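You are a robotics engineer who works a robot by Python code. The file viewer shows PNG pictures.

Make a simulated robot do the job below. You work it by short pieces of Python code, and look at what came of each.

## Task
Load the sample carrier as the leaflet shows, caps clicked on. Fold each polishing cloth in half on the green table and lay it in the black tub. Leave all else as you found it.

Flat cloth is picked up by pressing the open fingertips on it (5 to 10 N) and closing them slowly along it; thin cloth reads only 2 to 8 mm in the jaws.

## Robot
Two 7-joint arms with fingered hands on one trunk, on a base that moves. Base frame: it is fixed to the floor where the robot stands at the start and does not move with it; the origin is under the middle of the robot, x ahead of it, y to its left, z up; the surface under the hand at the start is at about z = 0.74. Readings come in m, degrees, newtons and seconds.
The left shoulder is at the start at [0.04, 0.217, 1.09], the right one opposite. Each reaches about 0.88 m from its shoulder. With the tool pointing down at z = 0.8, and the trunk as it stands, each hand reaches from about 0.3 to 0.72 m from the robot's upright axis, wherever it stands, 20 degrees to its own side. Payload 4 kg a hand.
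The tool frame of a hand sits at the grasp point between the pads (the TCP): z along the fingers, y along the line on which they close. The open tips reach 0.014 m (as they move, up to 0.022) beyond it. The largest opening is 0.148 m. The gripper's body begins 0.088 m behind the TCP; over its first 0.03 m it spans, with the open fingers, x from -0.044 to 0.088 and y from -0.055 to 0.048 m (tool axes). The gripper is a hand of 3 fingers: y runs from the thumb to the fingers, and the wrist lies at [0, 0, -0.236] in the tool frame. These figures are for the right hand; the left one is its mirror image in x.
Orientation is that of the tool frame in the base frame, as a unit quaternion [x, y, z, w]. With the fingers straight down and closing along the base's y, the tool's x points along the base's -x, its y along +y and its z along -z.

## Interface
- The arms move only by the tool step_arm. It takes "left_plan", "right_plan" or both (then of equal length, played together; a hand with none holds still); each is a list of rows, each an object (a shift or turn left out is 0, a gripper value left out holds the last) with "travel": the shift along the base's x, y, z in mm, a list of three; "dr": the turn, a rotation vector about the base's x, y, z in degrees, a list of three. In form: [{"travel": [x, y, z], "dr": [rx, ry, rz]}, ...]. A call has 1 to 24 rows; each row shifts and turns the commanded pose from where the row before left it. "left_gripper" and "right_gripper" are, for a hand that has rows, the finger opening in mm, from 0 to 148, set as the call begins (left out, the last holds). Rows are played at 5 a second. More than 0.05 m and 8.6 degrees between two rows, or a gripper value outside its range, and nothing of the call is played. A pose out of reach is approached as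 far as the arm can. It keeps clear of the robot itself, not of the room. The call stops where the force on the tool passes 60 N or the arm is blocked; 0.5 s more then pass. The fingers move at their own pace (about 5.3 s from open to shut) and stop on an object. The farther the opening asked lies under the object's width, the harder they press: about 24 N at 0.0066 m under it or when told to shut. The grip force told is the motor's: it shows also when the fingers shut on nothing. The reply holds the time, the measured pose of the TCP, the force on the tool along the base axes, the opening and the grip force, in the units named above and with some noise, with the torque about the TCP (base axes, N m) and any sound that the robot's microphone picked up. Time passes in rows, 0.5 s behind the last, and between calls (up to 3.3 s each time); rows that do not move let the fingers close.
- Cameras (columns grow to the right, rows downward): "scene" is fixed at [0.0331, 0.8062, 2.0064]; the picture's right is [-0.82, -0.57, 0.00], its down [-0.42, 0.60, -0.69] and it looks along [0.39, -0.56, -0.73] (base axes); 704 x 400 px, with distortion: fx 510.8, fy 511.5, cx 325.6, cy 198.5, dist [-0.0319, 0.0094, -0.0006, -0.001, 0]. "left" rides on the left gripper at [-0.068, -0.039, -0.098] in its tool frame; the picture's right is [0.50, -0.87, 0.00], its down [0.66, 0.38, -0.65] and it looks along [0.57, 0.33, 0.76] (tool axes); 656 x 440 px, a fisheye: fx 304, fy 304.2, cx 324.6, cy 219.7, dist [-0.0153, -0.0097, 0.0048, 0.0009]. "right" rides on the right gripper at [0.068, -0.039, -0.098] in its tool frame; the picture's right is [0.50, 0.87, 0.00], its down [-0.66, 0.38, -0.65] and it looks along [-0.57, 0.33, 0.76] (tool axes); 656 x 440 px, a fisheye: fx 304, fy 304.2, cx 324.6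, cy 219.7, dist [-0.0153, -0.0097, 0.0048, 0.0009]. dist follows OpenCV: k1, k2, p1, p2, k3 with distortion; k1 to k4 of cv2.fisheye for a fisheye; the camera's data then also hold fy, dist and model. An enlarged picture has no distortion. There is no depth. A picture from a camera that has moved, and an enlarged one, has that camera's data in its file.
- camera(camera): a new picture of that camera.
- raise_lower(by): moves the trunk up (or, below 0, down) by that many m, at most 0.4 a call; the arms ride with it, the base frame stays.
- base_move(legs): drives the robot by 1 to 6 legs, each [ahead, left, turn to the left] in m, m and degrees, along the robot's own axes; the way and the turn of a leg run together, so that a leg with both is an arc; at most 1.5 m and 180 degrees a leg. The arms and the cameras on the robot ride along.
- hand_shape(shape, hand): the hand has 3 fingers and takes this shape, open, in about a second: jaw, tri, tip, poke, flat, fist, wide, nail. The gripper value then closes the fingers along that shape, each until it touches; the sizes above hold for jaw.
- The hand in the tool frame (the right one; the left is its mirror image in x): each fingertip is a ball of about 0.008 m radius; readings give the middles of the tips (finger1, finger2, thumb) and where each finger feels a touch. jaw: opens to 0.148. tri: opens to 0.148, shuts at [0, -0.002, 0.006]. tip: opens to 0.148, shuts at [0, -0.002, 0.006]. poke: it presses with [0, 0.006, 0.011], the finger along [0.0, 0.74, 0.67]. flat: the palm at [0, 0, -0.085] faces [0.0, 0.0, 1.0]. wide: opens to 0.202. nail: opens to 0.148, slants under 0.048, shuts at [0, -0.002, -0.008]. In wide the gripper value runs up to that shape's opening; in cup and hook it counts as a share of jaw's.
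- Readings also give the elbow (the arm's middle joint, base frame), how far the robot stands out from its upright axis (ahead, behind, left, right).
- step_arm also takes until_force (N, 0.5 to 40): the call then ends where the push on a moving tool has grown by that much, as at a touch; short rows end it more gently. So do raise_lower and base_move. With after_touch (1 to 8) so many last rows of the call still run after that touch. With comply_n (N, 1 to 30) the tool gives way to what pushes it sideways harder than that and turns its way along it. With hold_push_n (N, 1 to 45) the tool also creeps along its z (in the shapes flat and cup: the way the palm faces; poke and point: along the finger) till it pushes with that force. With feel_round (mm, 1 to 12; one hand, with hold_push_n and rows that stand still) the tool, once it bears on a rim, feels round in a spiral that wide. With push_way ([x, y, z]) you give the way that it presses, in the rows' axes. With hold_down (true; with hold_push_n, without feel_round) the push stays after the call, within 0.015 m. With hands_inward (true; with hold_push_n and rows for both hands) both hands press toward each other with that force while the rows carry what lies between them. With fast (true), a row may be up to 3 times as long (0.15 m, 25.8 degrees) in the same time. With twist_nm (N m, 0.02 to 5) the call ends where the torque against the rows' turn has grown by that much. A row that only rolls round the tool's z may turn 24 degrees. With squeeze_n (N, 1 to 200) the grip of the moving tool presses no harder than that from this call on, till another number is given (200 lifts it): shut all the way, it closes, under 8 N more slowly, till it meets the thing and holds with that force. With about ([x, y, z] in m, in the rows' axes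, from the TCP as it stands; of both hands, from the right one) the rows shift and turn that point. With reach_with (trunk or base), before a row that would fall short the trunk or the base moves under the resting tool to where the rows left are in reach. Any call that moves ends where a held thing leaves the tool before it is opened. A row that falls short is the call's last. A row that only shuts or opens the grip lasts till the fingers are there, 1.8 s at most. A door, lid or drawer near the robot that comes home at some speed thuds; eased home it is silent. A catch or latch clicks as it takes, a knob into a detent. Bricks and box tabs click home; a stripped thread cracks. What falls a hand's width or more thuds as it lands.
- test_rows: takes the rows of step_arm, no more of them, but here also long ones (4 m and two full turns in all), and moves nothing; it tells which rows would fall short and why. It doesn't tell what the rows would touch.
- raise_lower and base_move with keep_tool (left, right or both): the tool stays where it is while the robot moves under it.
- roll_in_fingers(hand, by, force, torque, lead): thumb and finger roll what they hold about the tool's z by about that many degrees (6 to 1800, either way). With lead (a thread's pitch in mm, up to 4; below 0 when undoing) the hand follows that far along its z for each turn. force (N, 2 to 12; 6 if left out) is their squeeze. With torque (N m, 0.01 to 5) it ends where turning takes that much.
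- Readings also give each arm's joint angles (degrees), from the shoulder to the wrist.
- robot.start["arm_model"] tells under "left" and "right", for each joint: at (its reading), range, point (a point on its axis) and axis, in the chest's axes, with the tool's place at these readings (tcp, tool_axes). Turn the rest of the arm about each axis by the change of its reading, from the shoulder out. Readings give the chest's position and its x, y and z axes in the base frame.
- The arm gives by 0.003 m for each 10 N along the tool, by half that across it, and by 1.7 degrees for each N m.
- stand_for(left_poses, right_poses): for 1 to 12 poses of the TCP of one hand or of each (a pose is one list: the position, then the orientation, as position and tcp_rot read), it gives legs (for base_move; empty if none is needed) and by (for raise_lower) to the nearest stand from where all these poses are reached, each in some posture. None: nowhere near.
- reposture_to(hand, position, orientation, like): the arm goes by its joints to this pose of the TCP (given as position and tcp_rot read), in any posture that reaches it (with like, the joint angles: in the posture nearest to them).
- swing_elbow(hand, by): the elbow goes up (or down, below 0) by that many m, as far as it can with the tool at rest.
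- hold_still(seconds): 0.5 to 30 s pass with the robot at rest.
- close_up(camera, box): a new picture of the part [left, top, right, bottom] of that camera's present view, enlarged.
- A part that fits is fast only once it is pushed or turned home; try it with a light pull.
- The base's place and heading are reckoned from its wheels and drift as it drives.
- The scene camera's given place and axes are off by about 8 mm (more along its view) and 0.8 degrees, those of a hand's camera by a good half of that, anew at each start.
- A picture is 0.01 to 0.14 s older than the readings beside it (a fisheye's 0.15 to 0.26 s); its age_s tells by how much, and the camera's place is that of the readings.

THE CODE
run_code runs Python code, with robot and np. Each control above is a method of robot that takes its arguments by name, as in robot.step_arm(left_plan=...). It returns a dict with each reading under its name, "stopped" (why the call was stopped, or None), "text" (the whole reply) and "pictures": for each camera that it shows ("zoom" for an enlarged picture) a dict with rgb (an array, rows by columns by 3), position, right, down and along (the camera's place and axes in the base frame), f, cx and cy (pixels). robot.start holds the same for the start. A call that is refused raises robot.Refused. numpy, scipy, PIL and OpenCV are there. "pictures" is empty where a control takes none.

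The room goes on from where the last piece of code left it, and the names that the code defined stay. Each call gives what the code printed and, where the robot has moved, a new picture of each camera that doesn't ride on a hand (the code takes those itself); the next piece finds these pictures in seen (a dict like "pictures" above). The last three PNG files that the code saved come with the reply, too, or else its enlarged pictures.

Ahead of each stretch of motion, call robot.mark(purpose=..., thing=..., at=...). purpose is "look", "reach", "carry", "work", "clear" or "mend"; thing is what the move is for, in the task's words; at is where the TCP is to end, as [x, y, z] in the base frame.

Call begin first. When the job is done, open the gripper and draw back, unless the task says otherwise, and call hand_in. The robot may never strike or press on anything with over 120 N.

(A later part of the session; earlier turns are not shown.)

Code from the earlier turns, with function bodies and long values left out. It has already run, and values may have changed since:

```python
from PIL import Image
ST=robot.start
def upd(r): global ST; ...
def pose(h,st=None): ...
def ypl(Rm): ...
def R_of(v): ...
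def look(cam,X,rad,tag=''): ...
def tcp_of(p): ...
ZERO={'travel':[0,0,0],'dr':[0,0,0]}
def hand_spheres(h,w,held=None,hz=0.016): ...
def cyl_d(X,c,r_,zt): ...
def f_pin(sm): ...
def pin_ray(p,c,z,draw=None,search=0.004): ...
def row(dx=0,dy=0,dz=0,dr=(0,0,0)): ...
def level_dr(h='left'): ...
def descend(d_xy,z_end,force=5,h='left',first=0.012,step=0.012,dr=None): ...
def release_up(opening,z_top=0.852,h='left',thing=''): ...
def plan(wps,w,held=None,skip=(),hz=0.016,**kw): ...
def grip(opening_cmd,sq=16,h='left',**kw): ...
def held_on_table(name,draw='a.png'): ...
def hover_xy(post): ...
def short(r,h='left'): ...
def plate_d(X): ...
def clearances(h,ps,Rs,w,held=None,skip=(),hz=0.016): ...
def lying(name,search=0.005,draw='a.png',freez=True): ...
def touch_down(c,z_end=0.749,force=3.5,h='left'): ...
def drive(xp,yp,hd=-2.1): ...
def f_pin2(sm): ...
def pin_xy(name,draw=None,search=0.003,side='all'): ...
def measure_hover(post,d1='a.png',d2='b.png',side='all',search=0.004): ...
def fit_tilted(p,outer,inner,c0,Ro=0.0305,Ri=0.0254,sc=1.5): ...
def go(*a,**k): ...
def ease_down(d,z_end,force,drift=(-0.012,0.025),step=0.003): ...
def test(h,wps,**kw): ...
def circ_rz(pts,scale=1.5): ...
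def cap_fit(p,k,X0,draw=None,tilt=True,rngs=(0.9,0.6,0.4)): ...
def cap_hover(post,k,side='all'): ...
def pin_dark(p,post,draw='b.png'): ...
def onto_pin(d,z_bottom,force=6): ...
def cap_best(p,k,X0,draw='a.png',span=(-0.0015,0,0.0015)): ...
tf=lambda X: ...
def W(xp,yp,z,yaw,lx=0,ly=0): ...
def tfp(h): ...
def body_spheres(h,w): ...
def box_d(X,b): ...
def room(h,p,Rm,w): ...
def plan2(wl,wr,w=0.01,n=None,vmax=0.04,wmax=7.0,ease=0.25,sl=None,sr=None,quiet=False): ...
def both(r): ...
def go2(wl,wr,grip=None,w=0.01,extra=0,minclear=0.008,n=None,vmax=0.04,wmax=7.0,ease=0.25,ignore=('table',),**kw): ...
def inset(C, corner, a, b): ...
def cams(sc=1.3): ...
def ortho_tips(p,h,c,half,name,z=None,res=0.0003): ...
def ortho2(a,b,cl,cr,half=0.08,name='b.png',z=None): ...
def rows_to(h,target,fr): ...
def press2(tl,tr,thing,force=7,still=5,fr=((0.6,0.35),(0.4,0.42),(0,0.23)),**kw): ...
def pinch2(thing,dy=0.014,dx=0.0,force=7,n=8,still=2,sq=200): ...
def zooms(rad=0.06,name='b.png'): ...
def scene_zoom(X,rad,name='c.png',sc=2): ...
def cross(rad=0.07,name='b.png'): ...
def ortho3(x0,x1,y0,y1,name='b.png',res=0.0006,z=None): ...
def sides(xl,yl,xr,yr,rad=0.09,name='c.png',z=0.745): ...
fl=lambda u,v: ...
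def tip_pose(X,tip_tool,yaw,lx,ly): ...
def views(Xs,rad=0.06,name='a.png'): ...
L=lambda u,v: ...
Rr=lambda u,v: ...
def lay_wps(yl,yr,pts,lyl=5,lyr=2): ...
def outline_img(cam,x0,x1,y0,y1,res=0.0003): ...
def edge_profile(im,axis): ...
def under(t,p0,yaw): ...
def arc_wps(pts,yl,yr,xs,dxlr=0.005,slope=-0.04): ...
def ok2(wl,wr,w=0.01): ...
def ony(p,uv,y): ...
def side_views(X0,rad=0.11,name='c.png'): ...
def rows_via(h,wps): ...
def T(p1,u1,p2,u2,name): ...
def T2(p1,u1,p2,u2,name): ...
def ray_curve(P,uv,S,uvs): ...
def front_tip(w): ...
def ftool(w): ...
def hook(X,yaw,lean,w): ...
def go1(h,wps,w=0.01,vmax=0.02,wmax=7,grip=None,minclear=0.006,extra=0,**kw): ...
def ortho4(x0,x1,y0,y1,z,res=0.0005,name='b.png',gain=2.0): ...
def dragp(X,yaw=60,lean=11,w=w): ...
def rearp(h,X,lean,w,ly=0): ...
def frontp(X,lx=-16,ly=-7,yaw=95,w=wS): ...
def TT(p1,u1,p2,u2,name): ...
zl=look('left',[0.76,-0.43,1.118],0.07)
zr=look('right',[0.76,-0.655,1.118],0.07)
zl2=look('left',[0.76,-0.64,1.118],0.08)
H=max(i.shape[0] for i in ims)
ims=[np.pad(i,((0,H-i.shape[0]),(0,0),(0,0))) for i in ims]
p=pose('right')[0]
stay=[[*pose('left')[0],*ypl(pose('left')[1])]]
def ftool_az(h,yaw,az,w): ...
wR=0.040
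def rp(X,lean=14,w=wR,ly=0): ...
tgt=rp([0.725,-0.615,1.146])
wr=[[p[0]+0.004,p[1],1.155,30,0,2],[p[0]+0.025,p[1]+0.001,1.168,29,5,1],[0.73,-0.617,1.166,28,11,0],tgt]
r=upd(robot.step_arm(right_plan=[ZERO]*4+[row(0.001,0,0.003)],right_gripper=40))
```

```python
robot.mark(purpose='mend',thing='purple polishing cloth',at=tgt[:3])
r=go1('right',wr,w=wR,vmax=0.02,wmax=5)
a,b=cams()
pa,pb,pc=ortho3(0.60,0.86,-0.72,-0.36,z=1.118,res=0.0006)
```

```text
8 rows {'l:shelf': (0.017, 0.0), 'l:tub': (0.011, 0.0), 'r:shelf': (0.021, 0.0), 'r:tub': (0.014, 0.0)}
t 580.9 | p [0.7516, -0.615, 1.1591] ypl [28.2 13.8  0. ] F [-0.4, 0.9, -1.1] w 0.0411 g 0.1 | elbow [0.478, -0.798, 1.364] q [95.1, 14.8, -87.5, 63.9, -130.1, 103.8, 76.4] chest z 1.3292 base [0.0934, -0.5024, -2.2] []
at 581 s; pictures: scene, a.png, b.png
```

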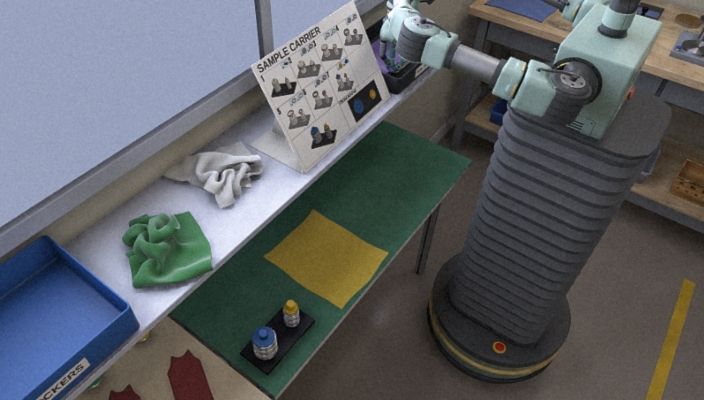

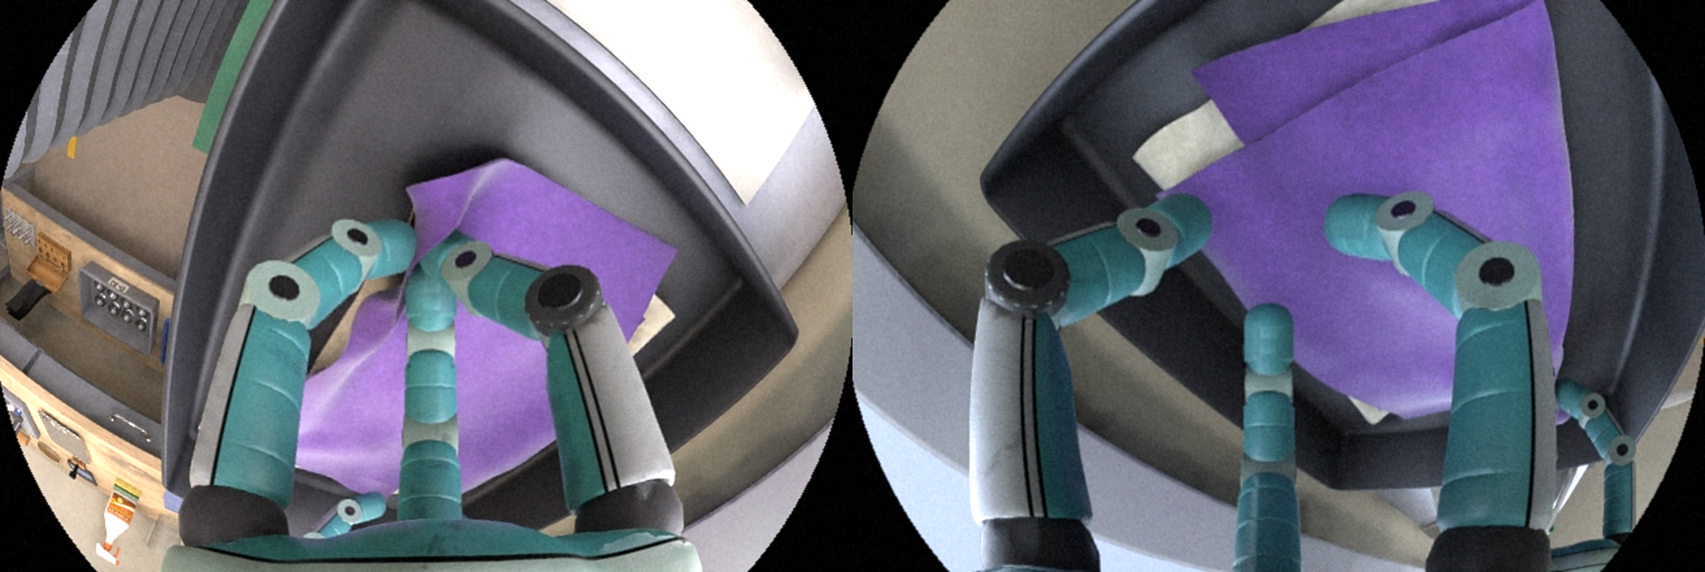

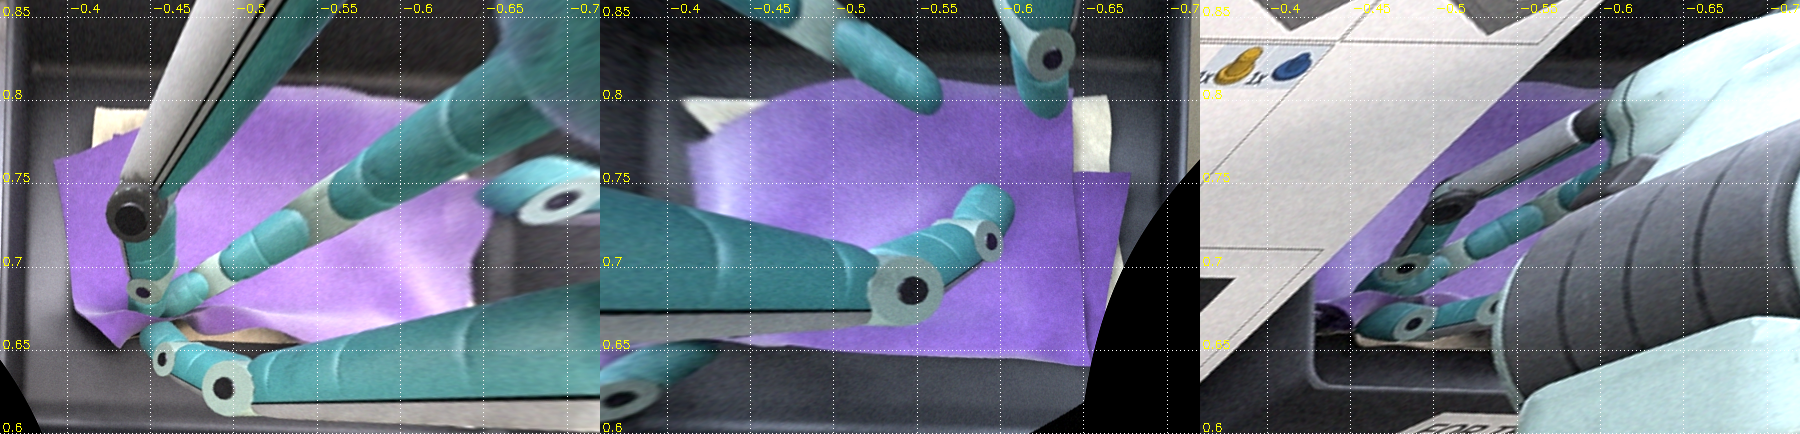

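```python
t1=rp([0.738,-0.615,1.124])
robot.mark(purpose='mend',thing='purple polishing cloth',at=t1[:3])
rows=rows_to('right',t1,((0.5,0.35),(0.4,0.4),(0.1,0.25)))+[ZERO]*4
r=upd(robot.step_arm(right_plan=rows,hold_push_n=2.5)); short(r,'right')
print(r['right_fingertips'], pose('right')[0]+pose('right')[1]@np.array(r['right_fingertips']).T[:,1])
a,b=cams()
```

```text
t 582.9 | p [0.7665, -0.6161, 1.128] ypl [28.2 13.8  0.2] F [-0.3, 1.0, 1.3] w 0.0407 g 0.1 | elbow [0.482, -0.786, 1.344] q [92.0, 12.9, -87.6, 58.6, -130.4, 100.2, 74.8] chest z 1.3293 base [0.0934, -0.5024, -2.2] []
[[0.0241, 0.0139, 0.0064], [-0.0249, 0.0146, 0.0059], [0.0, -0.0287, 0.0066]] [ 0.7825 -0.5915  1.1259]
at 583 s; pictures: scene, a.png
```

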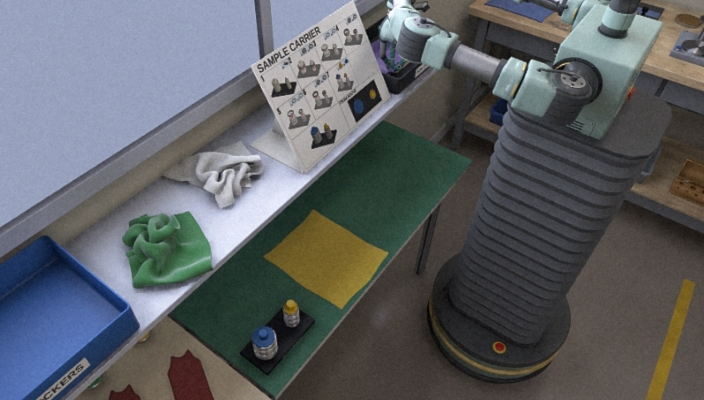

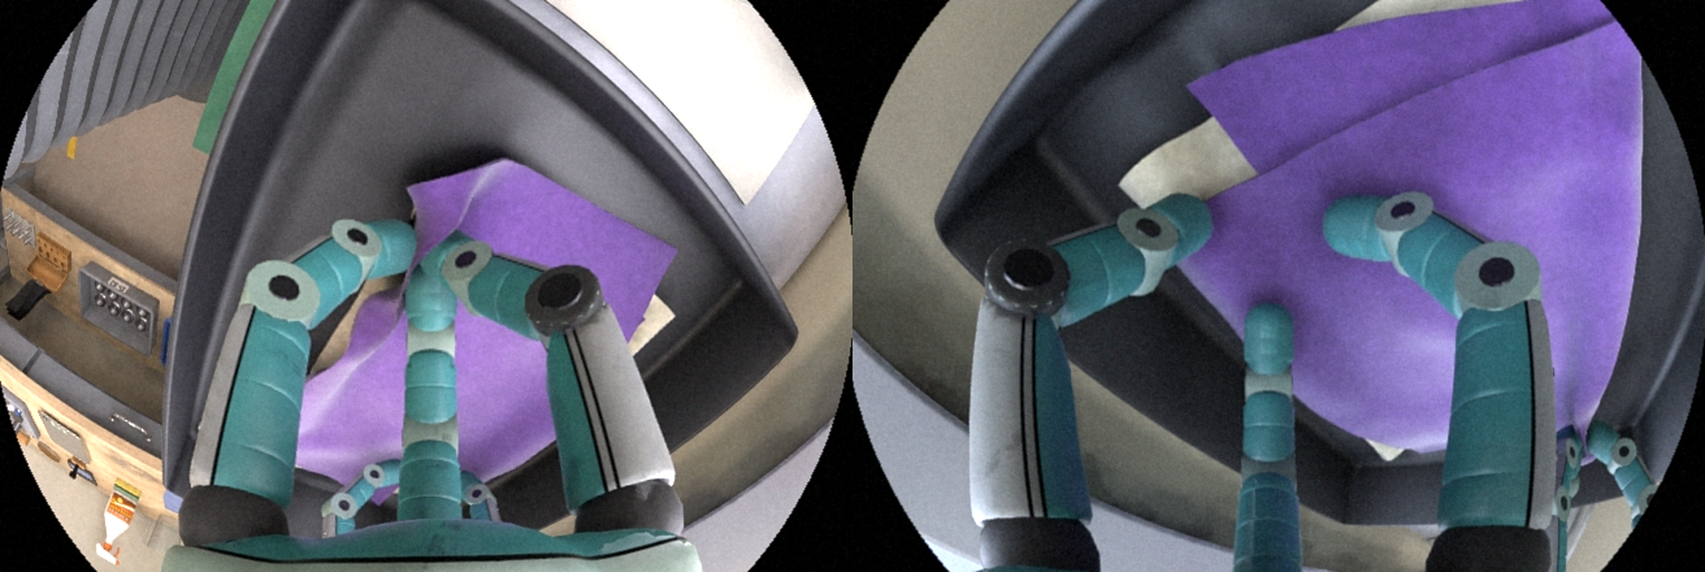

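```python
p=pose('right')[0]
robot.mark(purpose='mend',thing='purple polishing cloth',at=[p[0]-0.021,p[1]-0.005,p[2]])
r=upd(robot.step_arm(right_plan=[row(-0.021/6,-0.005/6,0)]*6,hold_push_n=2.0)); short(r,'right')
a,b=cams()
pa,pb,pc=ortho3(0.60,0.86,-0.72,-0.36,z=1.112,res=0.0006)
```

```text
t 584.7 | p [0.7472, -0.6215, 1.1267] ypl [28.1 14.   0.1] F [1.7, 1.5, 4.5] w 0.0403 g 0.1 | elbow [0.477, -0.809, 1.343] q [91.8, 16.6, -87.6, 66.9, -131.4, 101.1, 79.1] chest z 1.3293 base [0.0934, -0.5024, -2.2] []
at 585 s; pictures: scene, a.png, b.png
```

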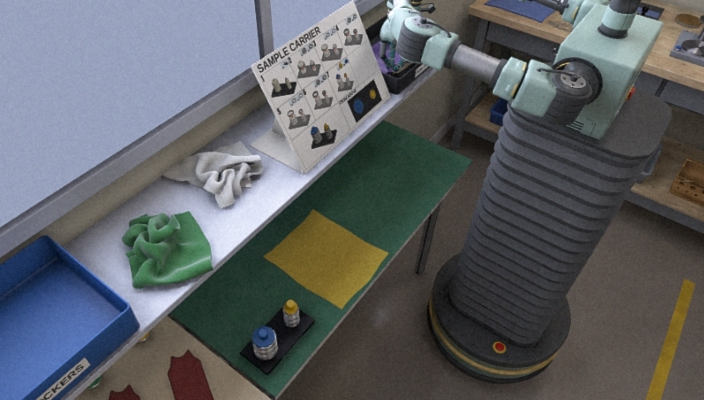

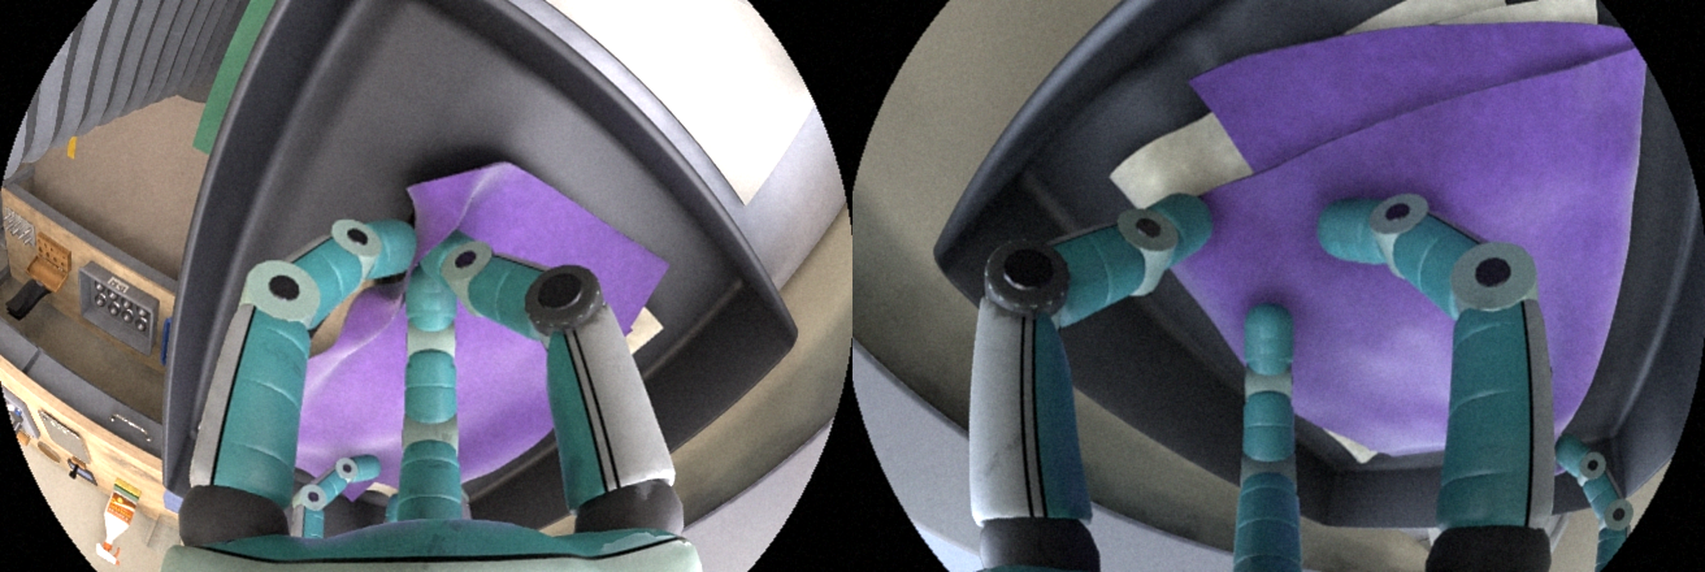

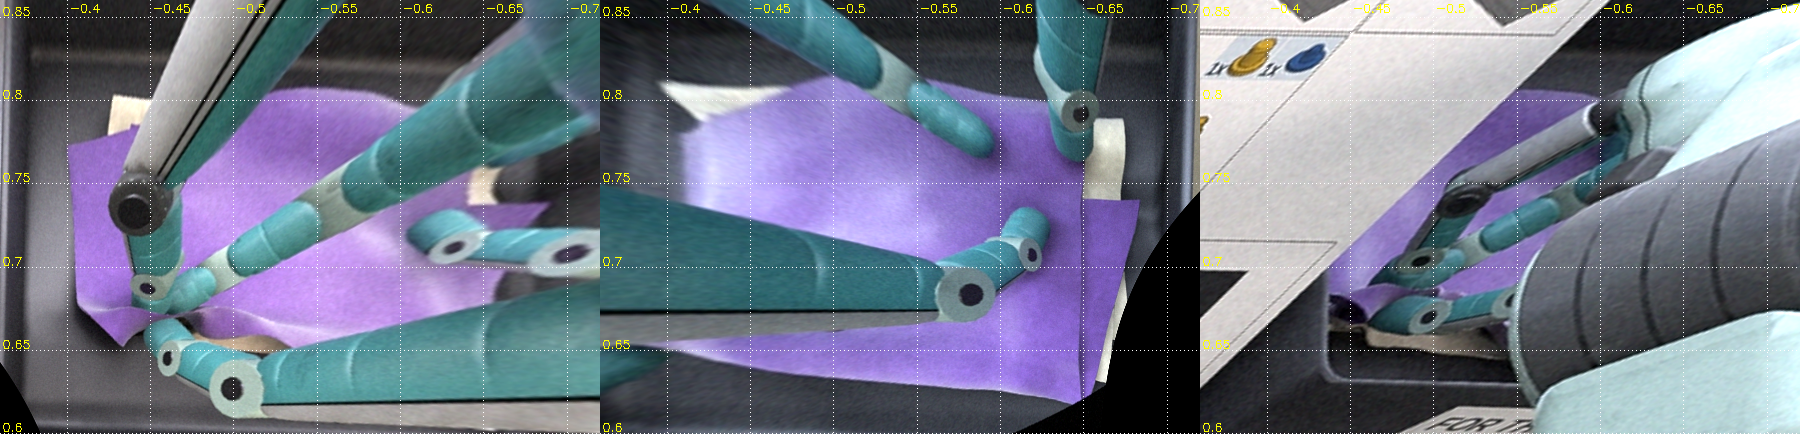

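```python
p=pose('right')[0]
robot.mark(purpose='mend',thing='purple polishing cloth',at=[p[0]+0.026,p[1]+0.006,p[2]])
r=upd(robot.step_arm(right_plan=[row(0.026/6,0.006/6,0.0001)]*6+[ZERO],hold_push_n=1.5)); short(r,'right')
p=pose('right')[0]
r=go1('right',[[p[0]-0.002,p[1],1.143,28,13,0],[0.735,-0.616,1.152,28,10,0],[0.705,-0.616,1.152,28,8,0]],w=wR,vmax=0.02,wmax=5)
a,b=cams()
pa,pb,pc=ortho3(0.60,0.86,-0.72,-0.36,z=1.112,res=0.0006)
zr=look('right',[0.655,-0.635,1.115],0.05); zl=look('left',[0.66,-0.60,1.115],0.07)
Image.fromarray(np.clip(np.concatenate([zl['rgb'],zr['rgb']],1)*1.3,0,255).astype(np.uint8)).save('c.png')
```

```text
t 586.7 | p [0.7712, -0.6147, 1.1318] ypl [28.1 14.1  0.1] F [-0.5, 0.4, -0.9] w 0.0407 g 0.0 | elbow [0.482, -0.781, 1.347] q [92.5, 12.1, -87.7, 57.0, -130.1, 100.0, 74.2] chest z 1.3292 base [0.0934, -0.5024, -2.2] []
6 rows {'l:shelf': (0.018, 6.0), 'l:tub': (0.011, 0.0), 'r:shelf': (0.005, 0.0), 'r:tub': (0.025, 0.0)}
Traceback (most recent call last):
  File "code252", line 5, in <module>
    r=go1('right',[[p[0]-0.002,p[1],1.143,28,13,0],[0.735,-0.616,1.152,28,10,0],[0.705,-0.616,1.152,28,8,0]],w=wR,vmax=0.02,wmax=5)
  File "code197", line 6, in go1
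    bad={k:v for k,v in c.items() if v[0]<minclear and not k.endswith('table')}; assert not bad,bad
                                                                                        ^^^^^^^
AssertionError: {'r:shelf': (0.005, 0.0)}
at 587 s; pictures: scene
```

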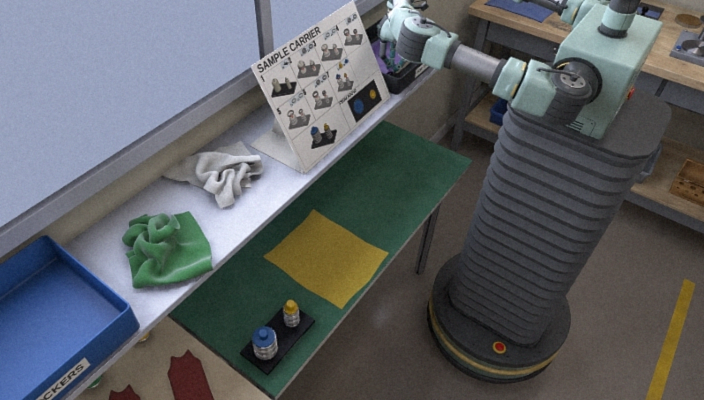

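```python
a,b=cams()
pa,pb,pc=ortho3(0.60,0.86,-0.72,-0.36,z=1.112,res=0.0006)
```

```text
at 593 s; pictures: a.png, b.png
```

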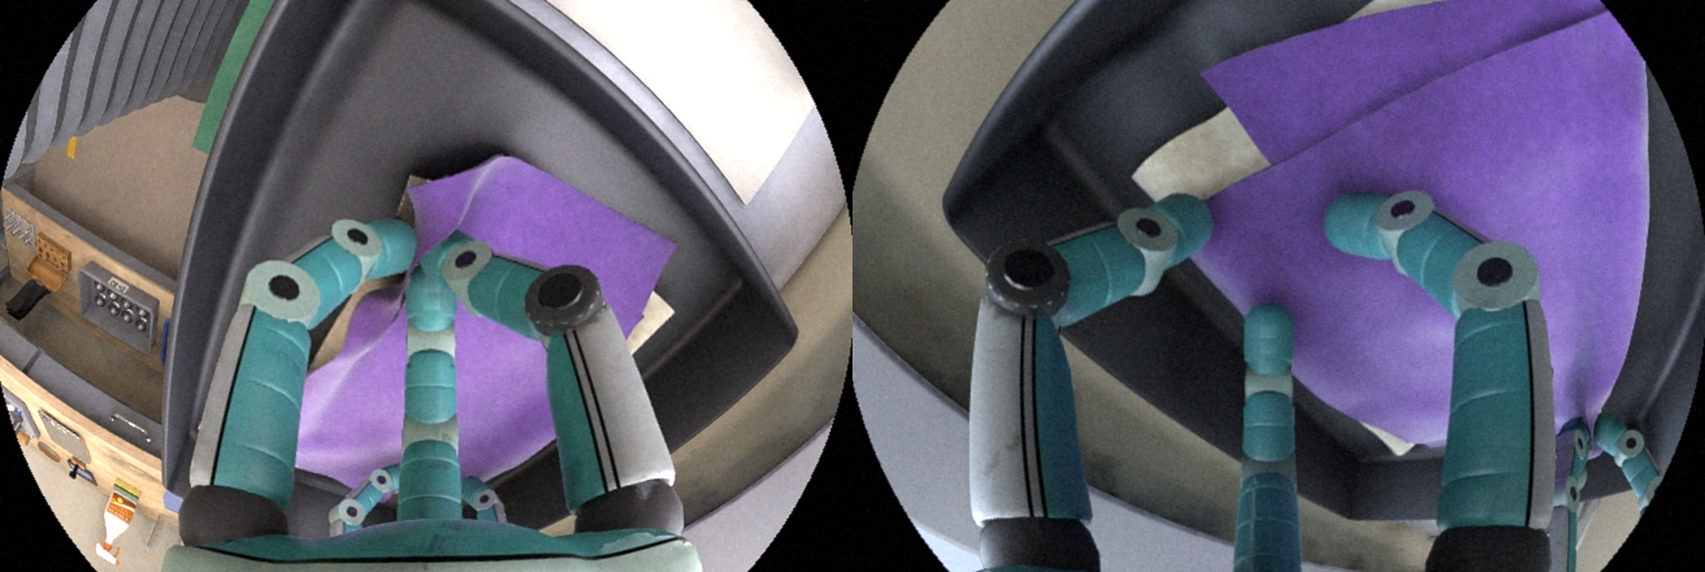

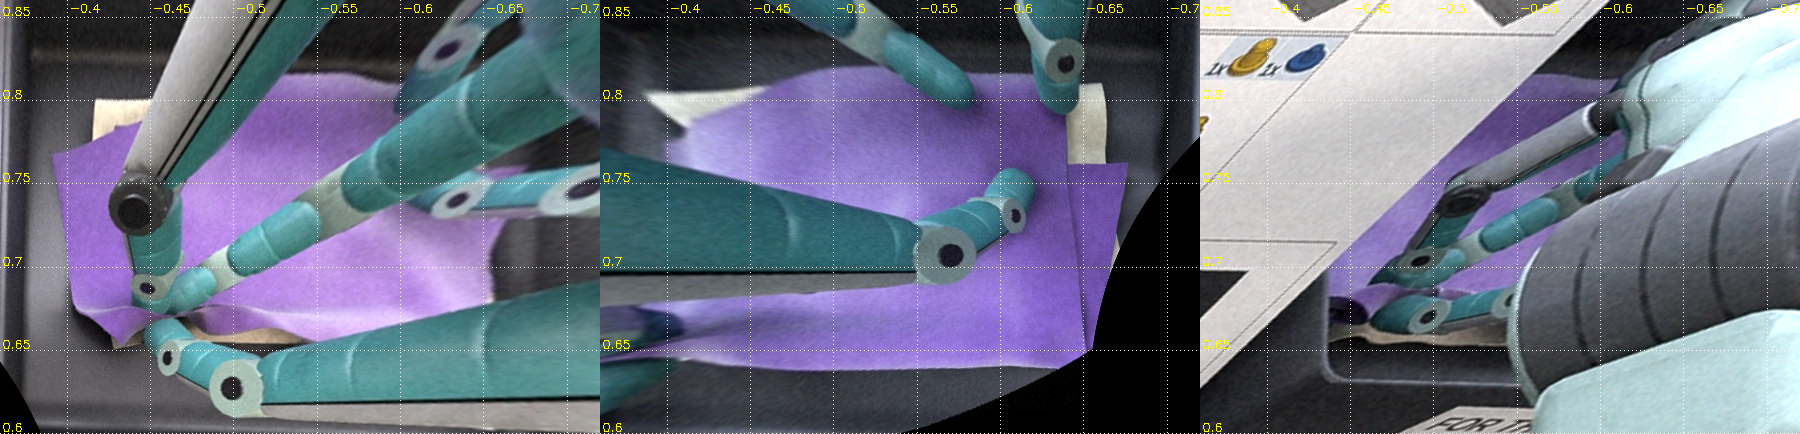

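```python
def tipc(h,az):
    p,Rm=pose(h); X=p+np.array(ST[h+'_fingertips'])@Rm.T; d=X[:,:2]-p[:2]
    return X[np.argmax(d@[np.cos(np.radians(az)),np.sin(np.radians(az))])]
print(tipc('right',180))
wr=[rp([0.732,-0.615,1.1178],lean=16),rp([0.705,-0.618,1.1175],lean=16)]
robot.mark(purpose='mend',thing='purple polishing cloth',at=wr[-1][:3])
r=go1('right',wr,w=wR,vmax=0.007,wmax=3,minclear=0.002,extra=1)
print(tipc('right',180))
a,b=cams()
pa,pb,pc=ortho3(0.60,0.86,-0.72,-0.36,z=1.112,res=0.0006)
```

```text
[ 0.7451 -0.6124  1.1195]
8 rows {'l:shelf': (0.018, 8.0), 'l:tub': (0.011, 0.0), 'r:shelf': (0.004, 8.0), 'r:tub': (0.021, 7.0)}
t 595.3 | p [0.7307, -0.6197, 1.1313] ypl [27.6 15.8 -0. ] F [0.2, 1.0, -1.2] w 0.0403 g 0.0 | elbow [0.472, -0.826, 1.345] q [92.2, 19.3, -87.7, 75.4, -133.3, 101.4, 85.3] chest z 1.3292 base [0.0934, -0.5024, -2.2] []
[ 0.7055 -0.6189  1.1181]
at 598 s; pictures: scene, a.png, b.png
```

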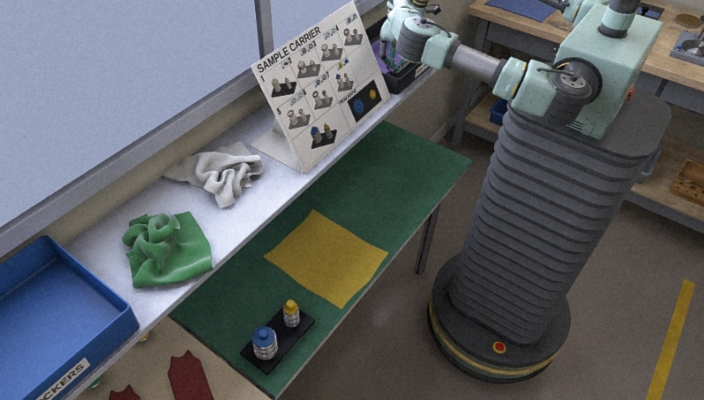

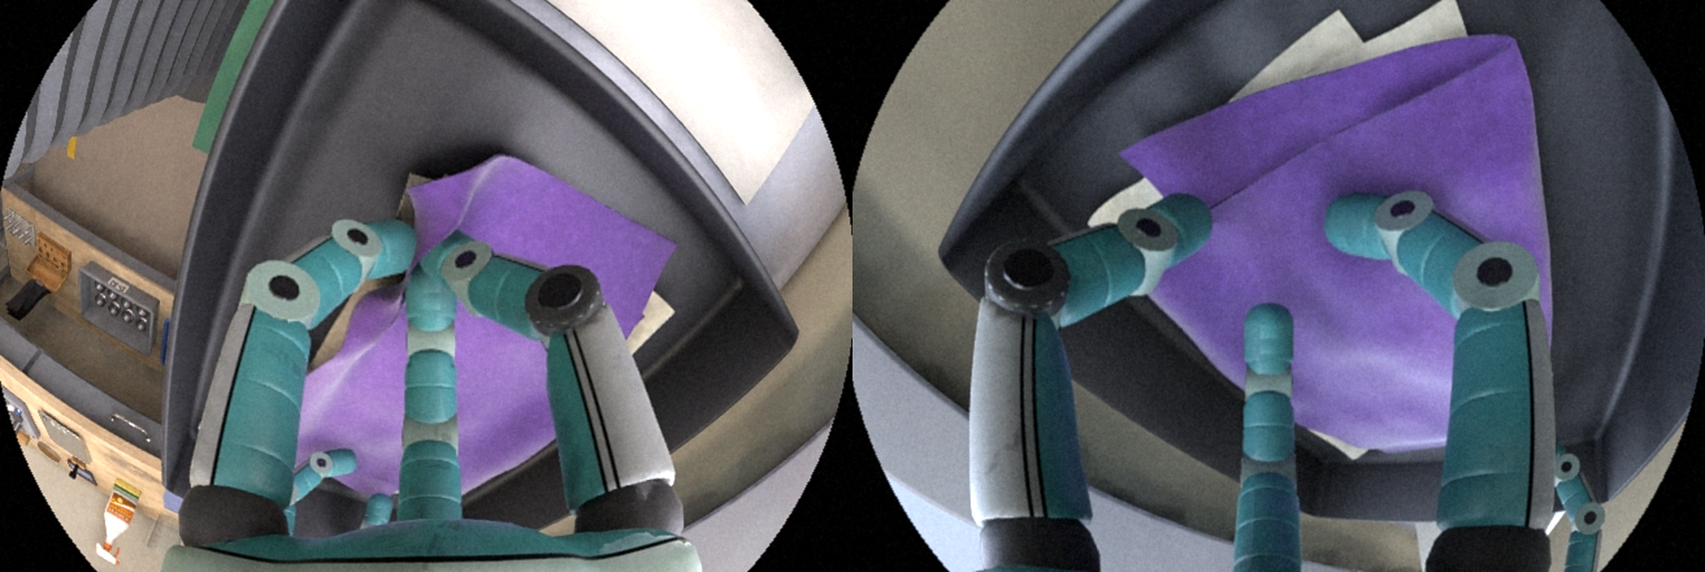

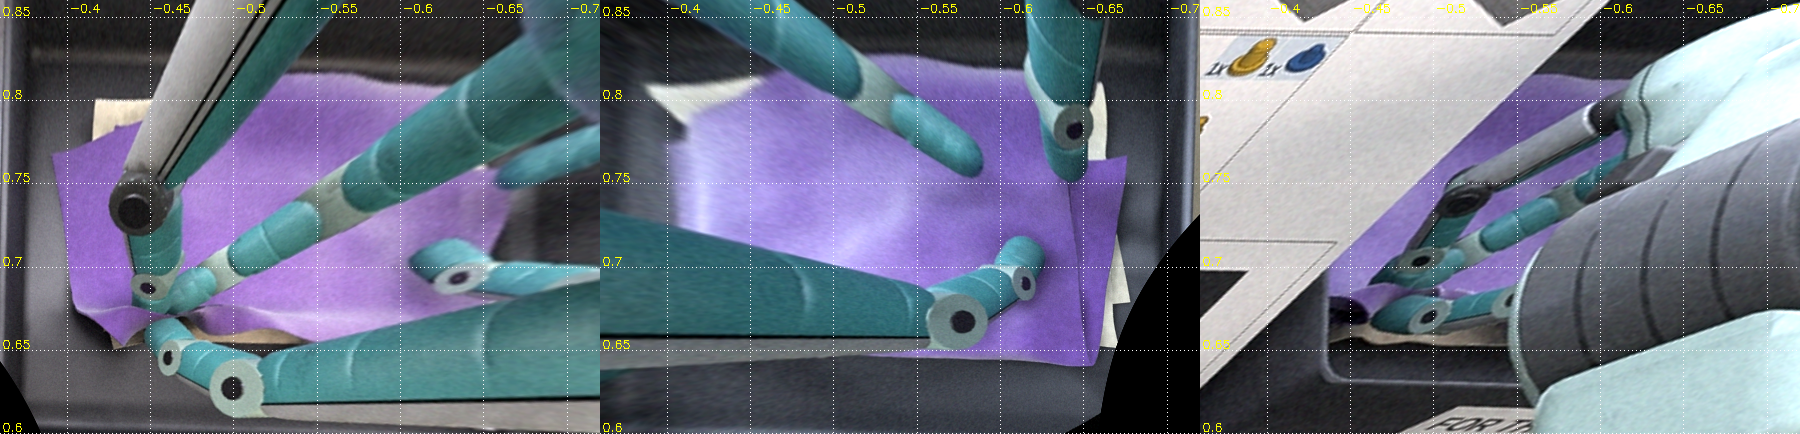

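```python
wr=[rp([0.695,-0.619,1.1163],lean=15),rp([0.668,-0.622,1.1160],lean=13)]
robot.mark(purpose='mend',thing='purple polishing cloth',at=wr[-1][:3])
r=go1('right',wr,w=wR,vmax=0.007,wmax=3,minclear=0.001,extra=1)
print(tipc('right',180))
a,b=cams()
pa,pb,pc=ortho3(0.60,0.86,-0.72,-0.36,z=1.112,res=0.0006)
```

```text
7 rows {'l:shelf': (0.017, 0.0), 'l:tub': (0.011, 0.0), 'r:shelf': (0.002, 2.5), 'r:tub': (0.015, 7.0)}
t 600.8 | p [0.6949, -0.6228, 1.1283] ypl [28.3 13.2 -0.3] F [0.5, 1.2, -0.4] w 0.0411 g 0.1 | elbow [0.466, -0.844, 1.346] q [92.5, 22.4, -88.2, 83.7, -132.7, 104.4, 88.3] chest z 1.3292 base [0.0934, -0.5024, -2.2] []
[ 0.6691 -0.6224  1.1162]
at 604 s; pictures: scene, a.png, b.png
```

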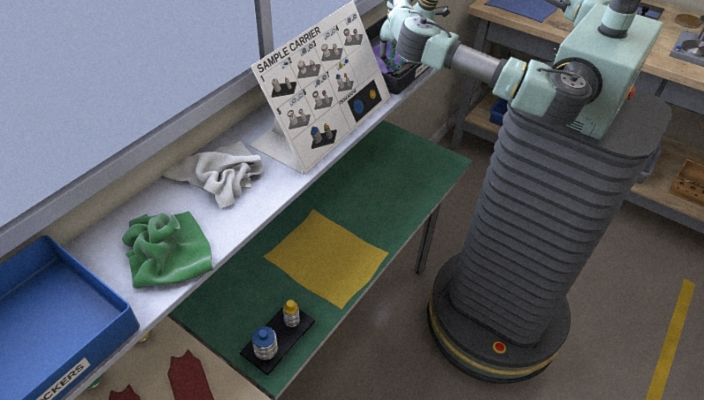

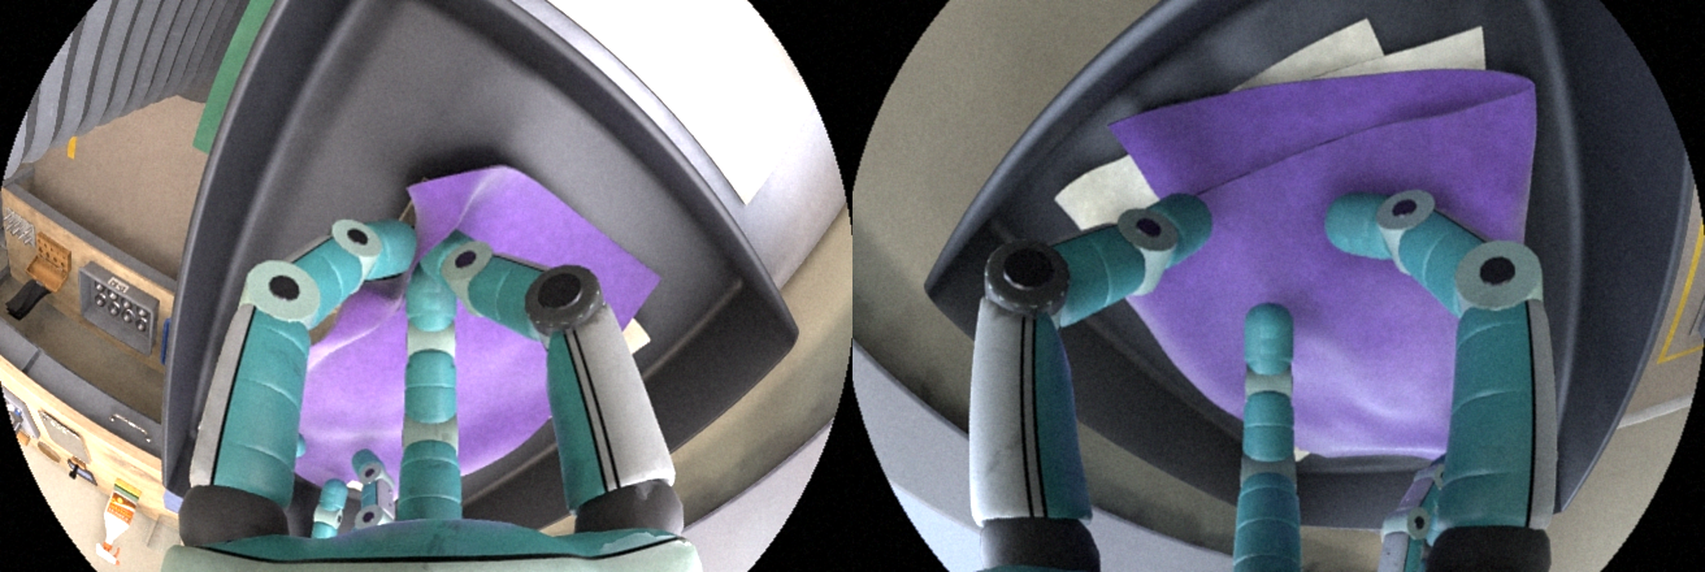

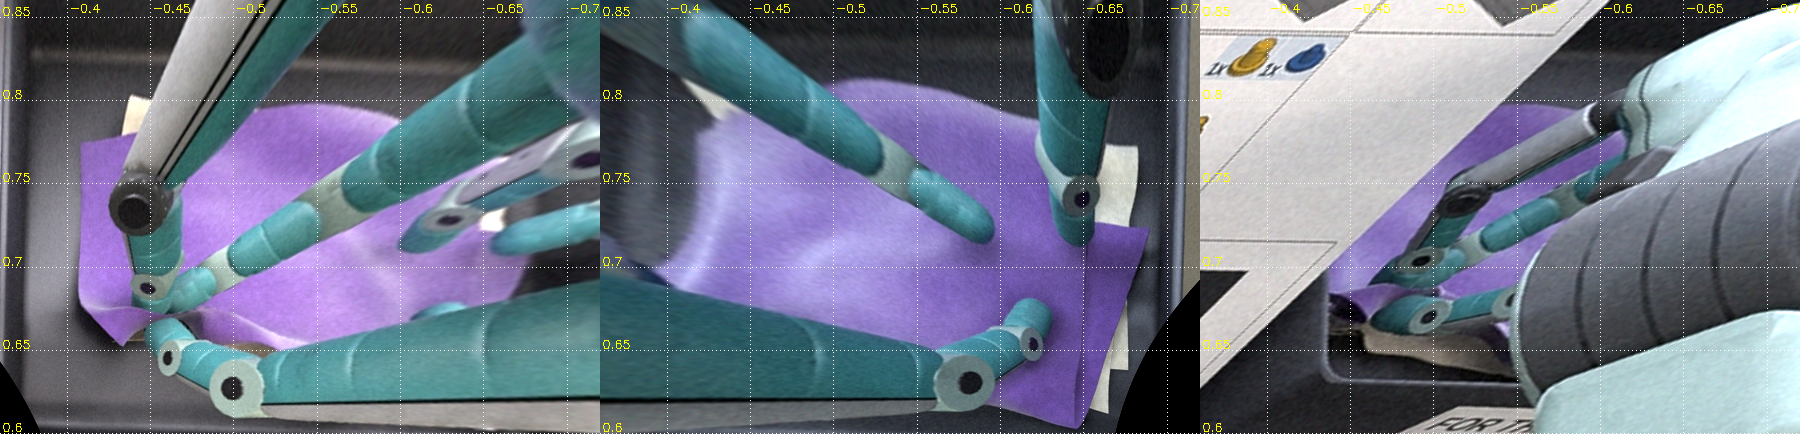

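```python
def two_tip(A,B,lean=7,tilt=0,z=1.1145):
    # right hand: tip A (outer front) and tip B (rear) on the cloth, the third one lifted by the lean
    A=np.array(A); B=np.array(B); d=np.linalg.norm(A-B); r_=d/np.sqrt(3); w=2*(r_-0.0085)
    az=np.degrees(np.arctan2(*(A-B)[::-1])); yaw=az-30+90; c=np.radians(az+90); u=np.radians(az+180)
    lx=lean*np.cos(c)+tilt*np.cos(u); ly=lean*np.sin(c)+tilt*np.sin(u)
    tA=ftool_az('right',yaw,yaw-90,w); tB=ftool_az('right',yaw,yaw+150,w)
    return tip_pose([*(A+B)/2,z],(tA+tB)/2,yaw,lx,ly),w
for sh in (0,0.01,0.016,0.02):
    for A,B in (((0.752,-0.659),(0.705,-0.631)),((0.752,-0.659),(0.68,-0.633)),((0.752,-0.659),(0.657,-0.634))):
        t,w_=two_tip(np.array(A)+[0,sh],np.array(B)+[0,sh]); o,_,_=room('right',np.array(t[:3]),R_of(t[3:]),w_)
        print(sh,np.round(t,3),round(w_,3),{k:round(v,3) for k,v in o.items() if v<0.03})
```

```text
0 [ 0.736 -0.632  1.122 29.216  3.583  6.014] 0.046 {'shelf': np.float64(0.001), 'tub': np.float64(-0.004)}
0 [ 0.723 -0.626  1.123 40.145  2.378  6.584] 0.071 {'shelf': np.float64(0.001), 'tub': np.float64(0.007)}
0 [ 0.712 -0.62   1.124 45.256  1.781  6.77 ] 0.096 {'shelf': np.float64(0.001), 'tub': np.float64(0.016)}
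0.01 [ 0.736 -0.622  1.122 29.216  3.583  6.014] 0.046 {'shelf': np.float64(0.001), 'tub': np.float64(0.004)}
0.01 [ 0.723 -0.616  1.123 40.145  2.378  6.584] 0.071 {'shelf': np.float64(0.001), 'tub': np.float64(0.016)}
0.01 [ 0.712 -0.61   1.124 45.256  1.781  6.77 ] 0.096 {'shelf': np.float64(0.001), 'tub': np.float64(0.026)}
0.016 [ 0.736 -0.616  1.122 29.216  3.583  6.014] 0.046 {'shelf': np.float64(0.001), 'tub': np.float64(0.01)}
0.016 [ 0.723 -0.61   1.123 40.145  2.378  6.584] 0.071 {'shelf': np.float64(0.001), 'tub': np.float64(0.022)}
0.016 [ 0.712 -0.604  1.124 45.256  1.781  6.77 ] 0.096 {'shelf': np.float64(0.001)}
0.02 [ 0.736 -0.612  1.122 29.216  3.583  6.014] 0.046 {'shelf': np.float64(0.001), 'tub': np.float64(0.014)}
0.02 [ 0.723 -0.606  1.123 40.145  2.378  6.584] 0.071 {'shelf': np.float64(0.001), 'tub': np.float64(0.026)}
0.02 [ 0.712 -0.6    1.124 45.256  1.781  6.77 ] 0.096 {'shelf': np.float64(0.001)}
at 604 s; pictures: none, as the robot has not moved
```

```python
p=pose('right')[0]
robot.mark(purpose='mend',thing='purple polishing cloth',at=[p[0]+0.038,p[1]+0.019,p[2]])
n=8
rl=[ZERO]+[row(0.0,0.015/n,-0.002/n)]*n+[ZERO]
rr=[row(0,0,-0.001)]+[row(0.038/n,0.019/n,0)]*n+[ZERO]
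print(robot.test_rows(left_plan=rl,right_plan=rr)['text'])
r=upd(robot.step_arm(left_plan=rl,right_plan=rr)); both(r); print(tipc('right',180))
a,b=cams()
pa,pb,pc=ortho3(0.60,0.86,-0.72,-0.36,z=1.110,res=0.0006)
```

```text
every row is in reach
left fingertips at the last pose, as now bent (base frame): [[0.656, -0.43, 1.132], [0.673, -0.435, 1.132], [0.671, -0.425, 1.133]]
right fingertips at the last pose, as now bent (base frame): [[0.708, -0.603, 1.115], [0.75, -0.579, 1.125], [0.748, -0.628, 1.125]]
t 606.4 | p [0.6682, -0.4296, 1.139] ypl [150.1  -2.7   5.1] F [0.1, 0.4, -0.1] w 0.0 g 14.4 | elbow [0.496, -0.233, 1.375] q [97.6, 15.3, -95.0, 70.8, -122.1, 117.1, 78.0] chest z 1.3293 base [0.0934, -0.5024, -2.2] []
t 606.4 | p [0.7331, -0.6034, 1.1285] ypl [28.3 13.2 -0.3] F [-0.5, 0.6, 1.5] w 0.0407 g 0.1 | elbow [0.478, -0.802, 1.347] q [92.6, 15.6, -88.5, 69.8, -131.3, 102.4, 82.1] chest z 1.3293 base [0.0934, -0.5024, -2.2] []
[ 0.7072 -0.6023  1.1157]
at 609 s; pictures: scene, a.png, b.png
```

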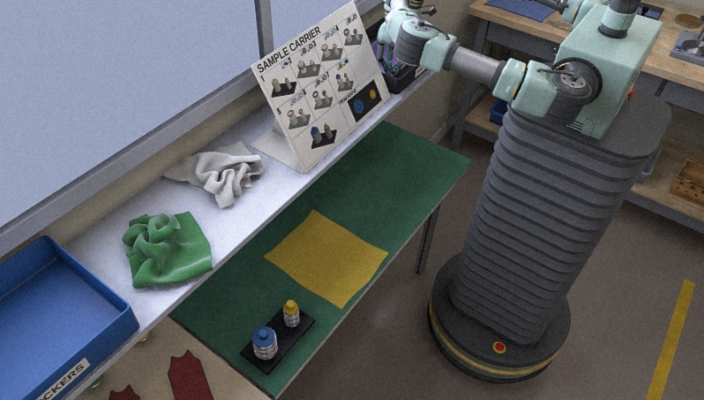

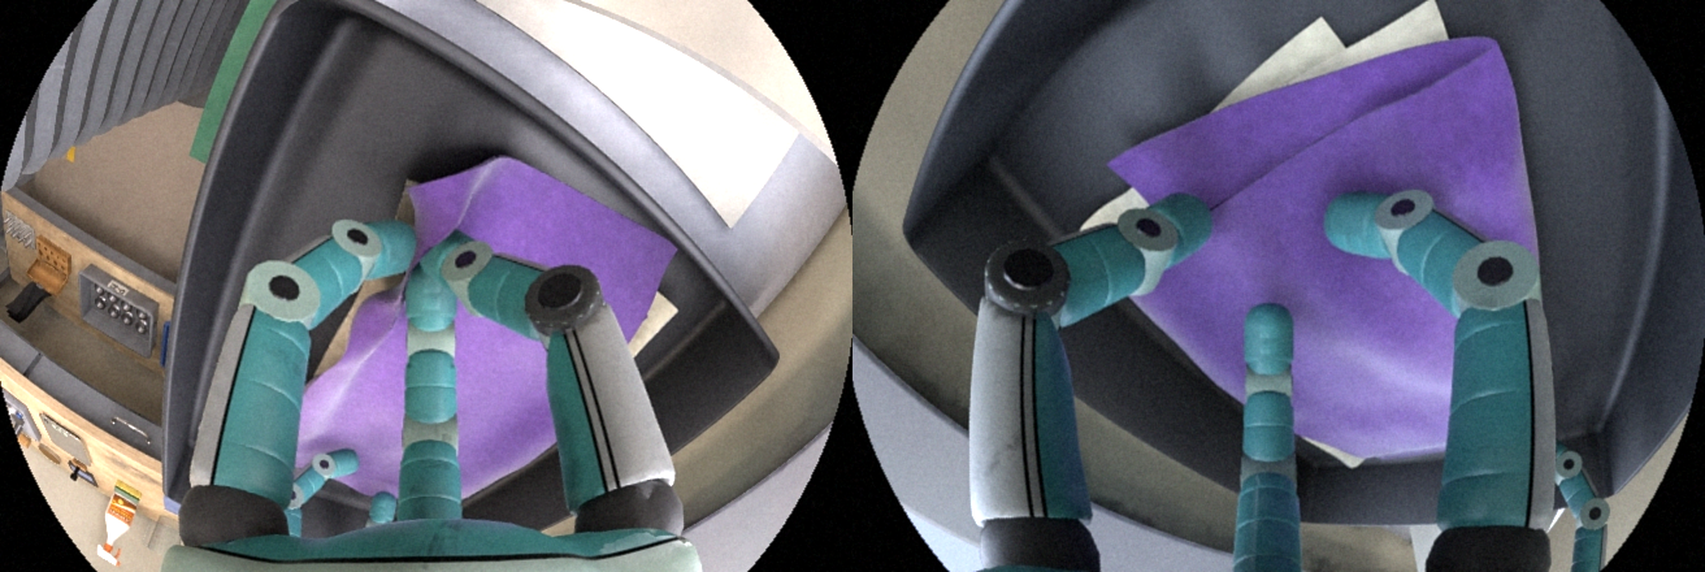

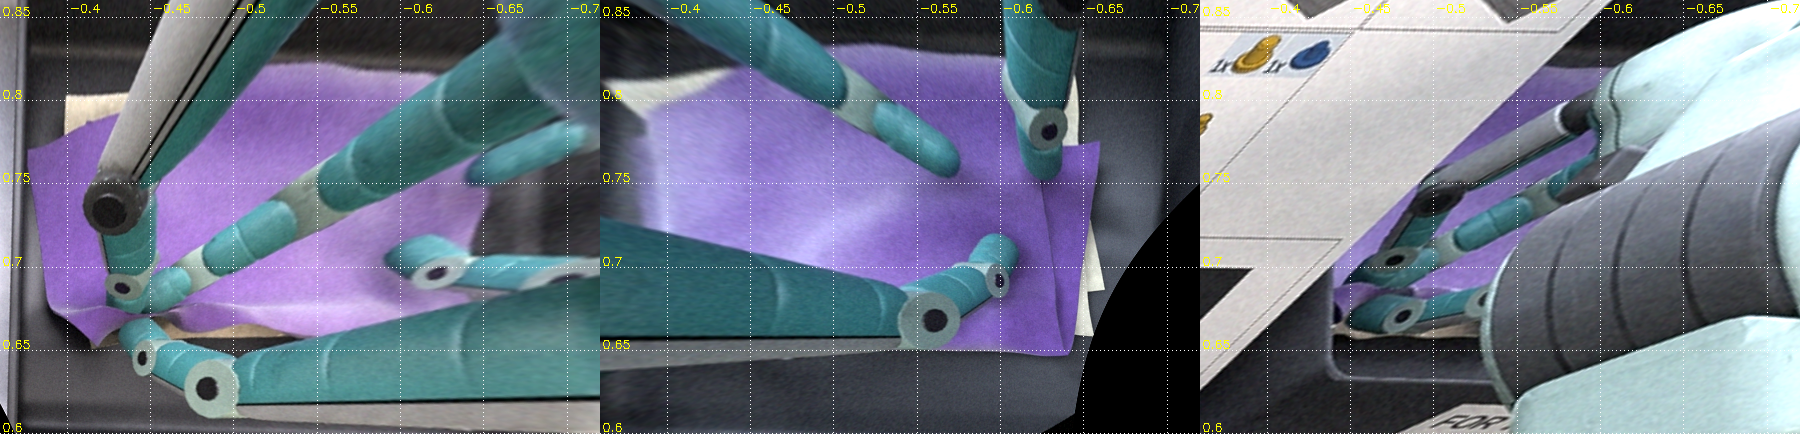

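```python
A=np.array([0.756,-0.6425]); B=np.array([0.709,-0.614])
t0,w0=two_tip(A,B,lean=8,tilt=1.0,z=1.1145); print(np.round(t0,4),w0)
p=pose('right')[0]
up=list(t0); up[2]+=0.011
wr=[[p[0]+0.001,p[1]-0.002,p[2]+0.008,28.5,11,1],up]
robot.mark(purpose='mend',thing='purple polishing cloth',at=t0[:3])
r=go1('right',wr,w=w0,vmax=0.008,wmax=3,minclear=0.001,grip=round(w0*1000))
print([tipc('right',az).round(4) for az in (-60,180,60)])
a,b=cams()
ortho2(a,b,[0.72,-0.44],[0.72,-0.62],z=1.110)
```

```text
[ 0.7404 -0.6154  1.1227 28.7681  3.293   7.3591] 0.04646915261237805
6 rows {'l:shelf': (0.016, 6.0), 'l:tub': (0.009, 6.0), 'l:leaflet': (0.038, 0.0), 'r:shelf': (0.002, 0.0), 'r:tub': (0.014, 6.0)}
t 611.5 | p [0.7413, -0.6155, 1.1326] ypl [28.4  3.2  7.5] F [0.3, 0.6, -0.4] w 0.0462 g 0.1 | elbow [0.481, -0.789, 1.347] q [92.4, 13.4, -86.1, 52.3, -120.5, 106.0, 64.9] chest z 1.3292 base [0.0934, -0.5024, -2.2] []
[array([ 0.7564, -0.6417,  1.1229]), array([ 0.711 , -0.6136,  1.1249]), array([ 0.7579, -0.5888,  1.1308])]
at 612 s; pictures: scene, a.png, b.png
```

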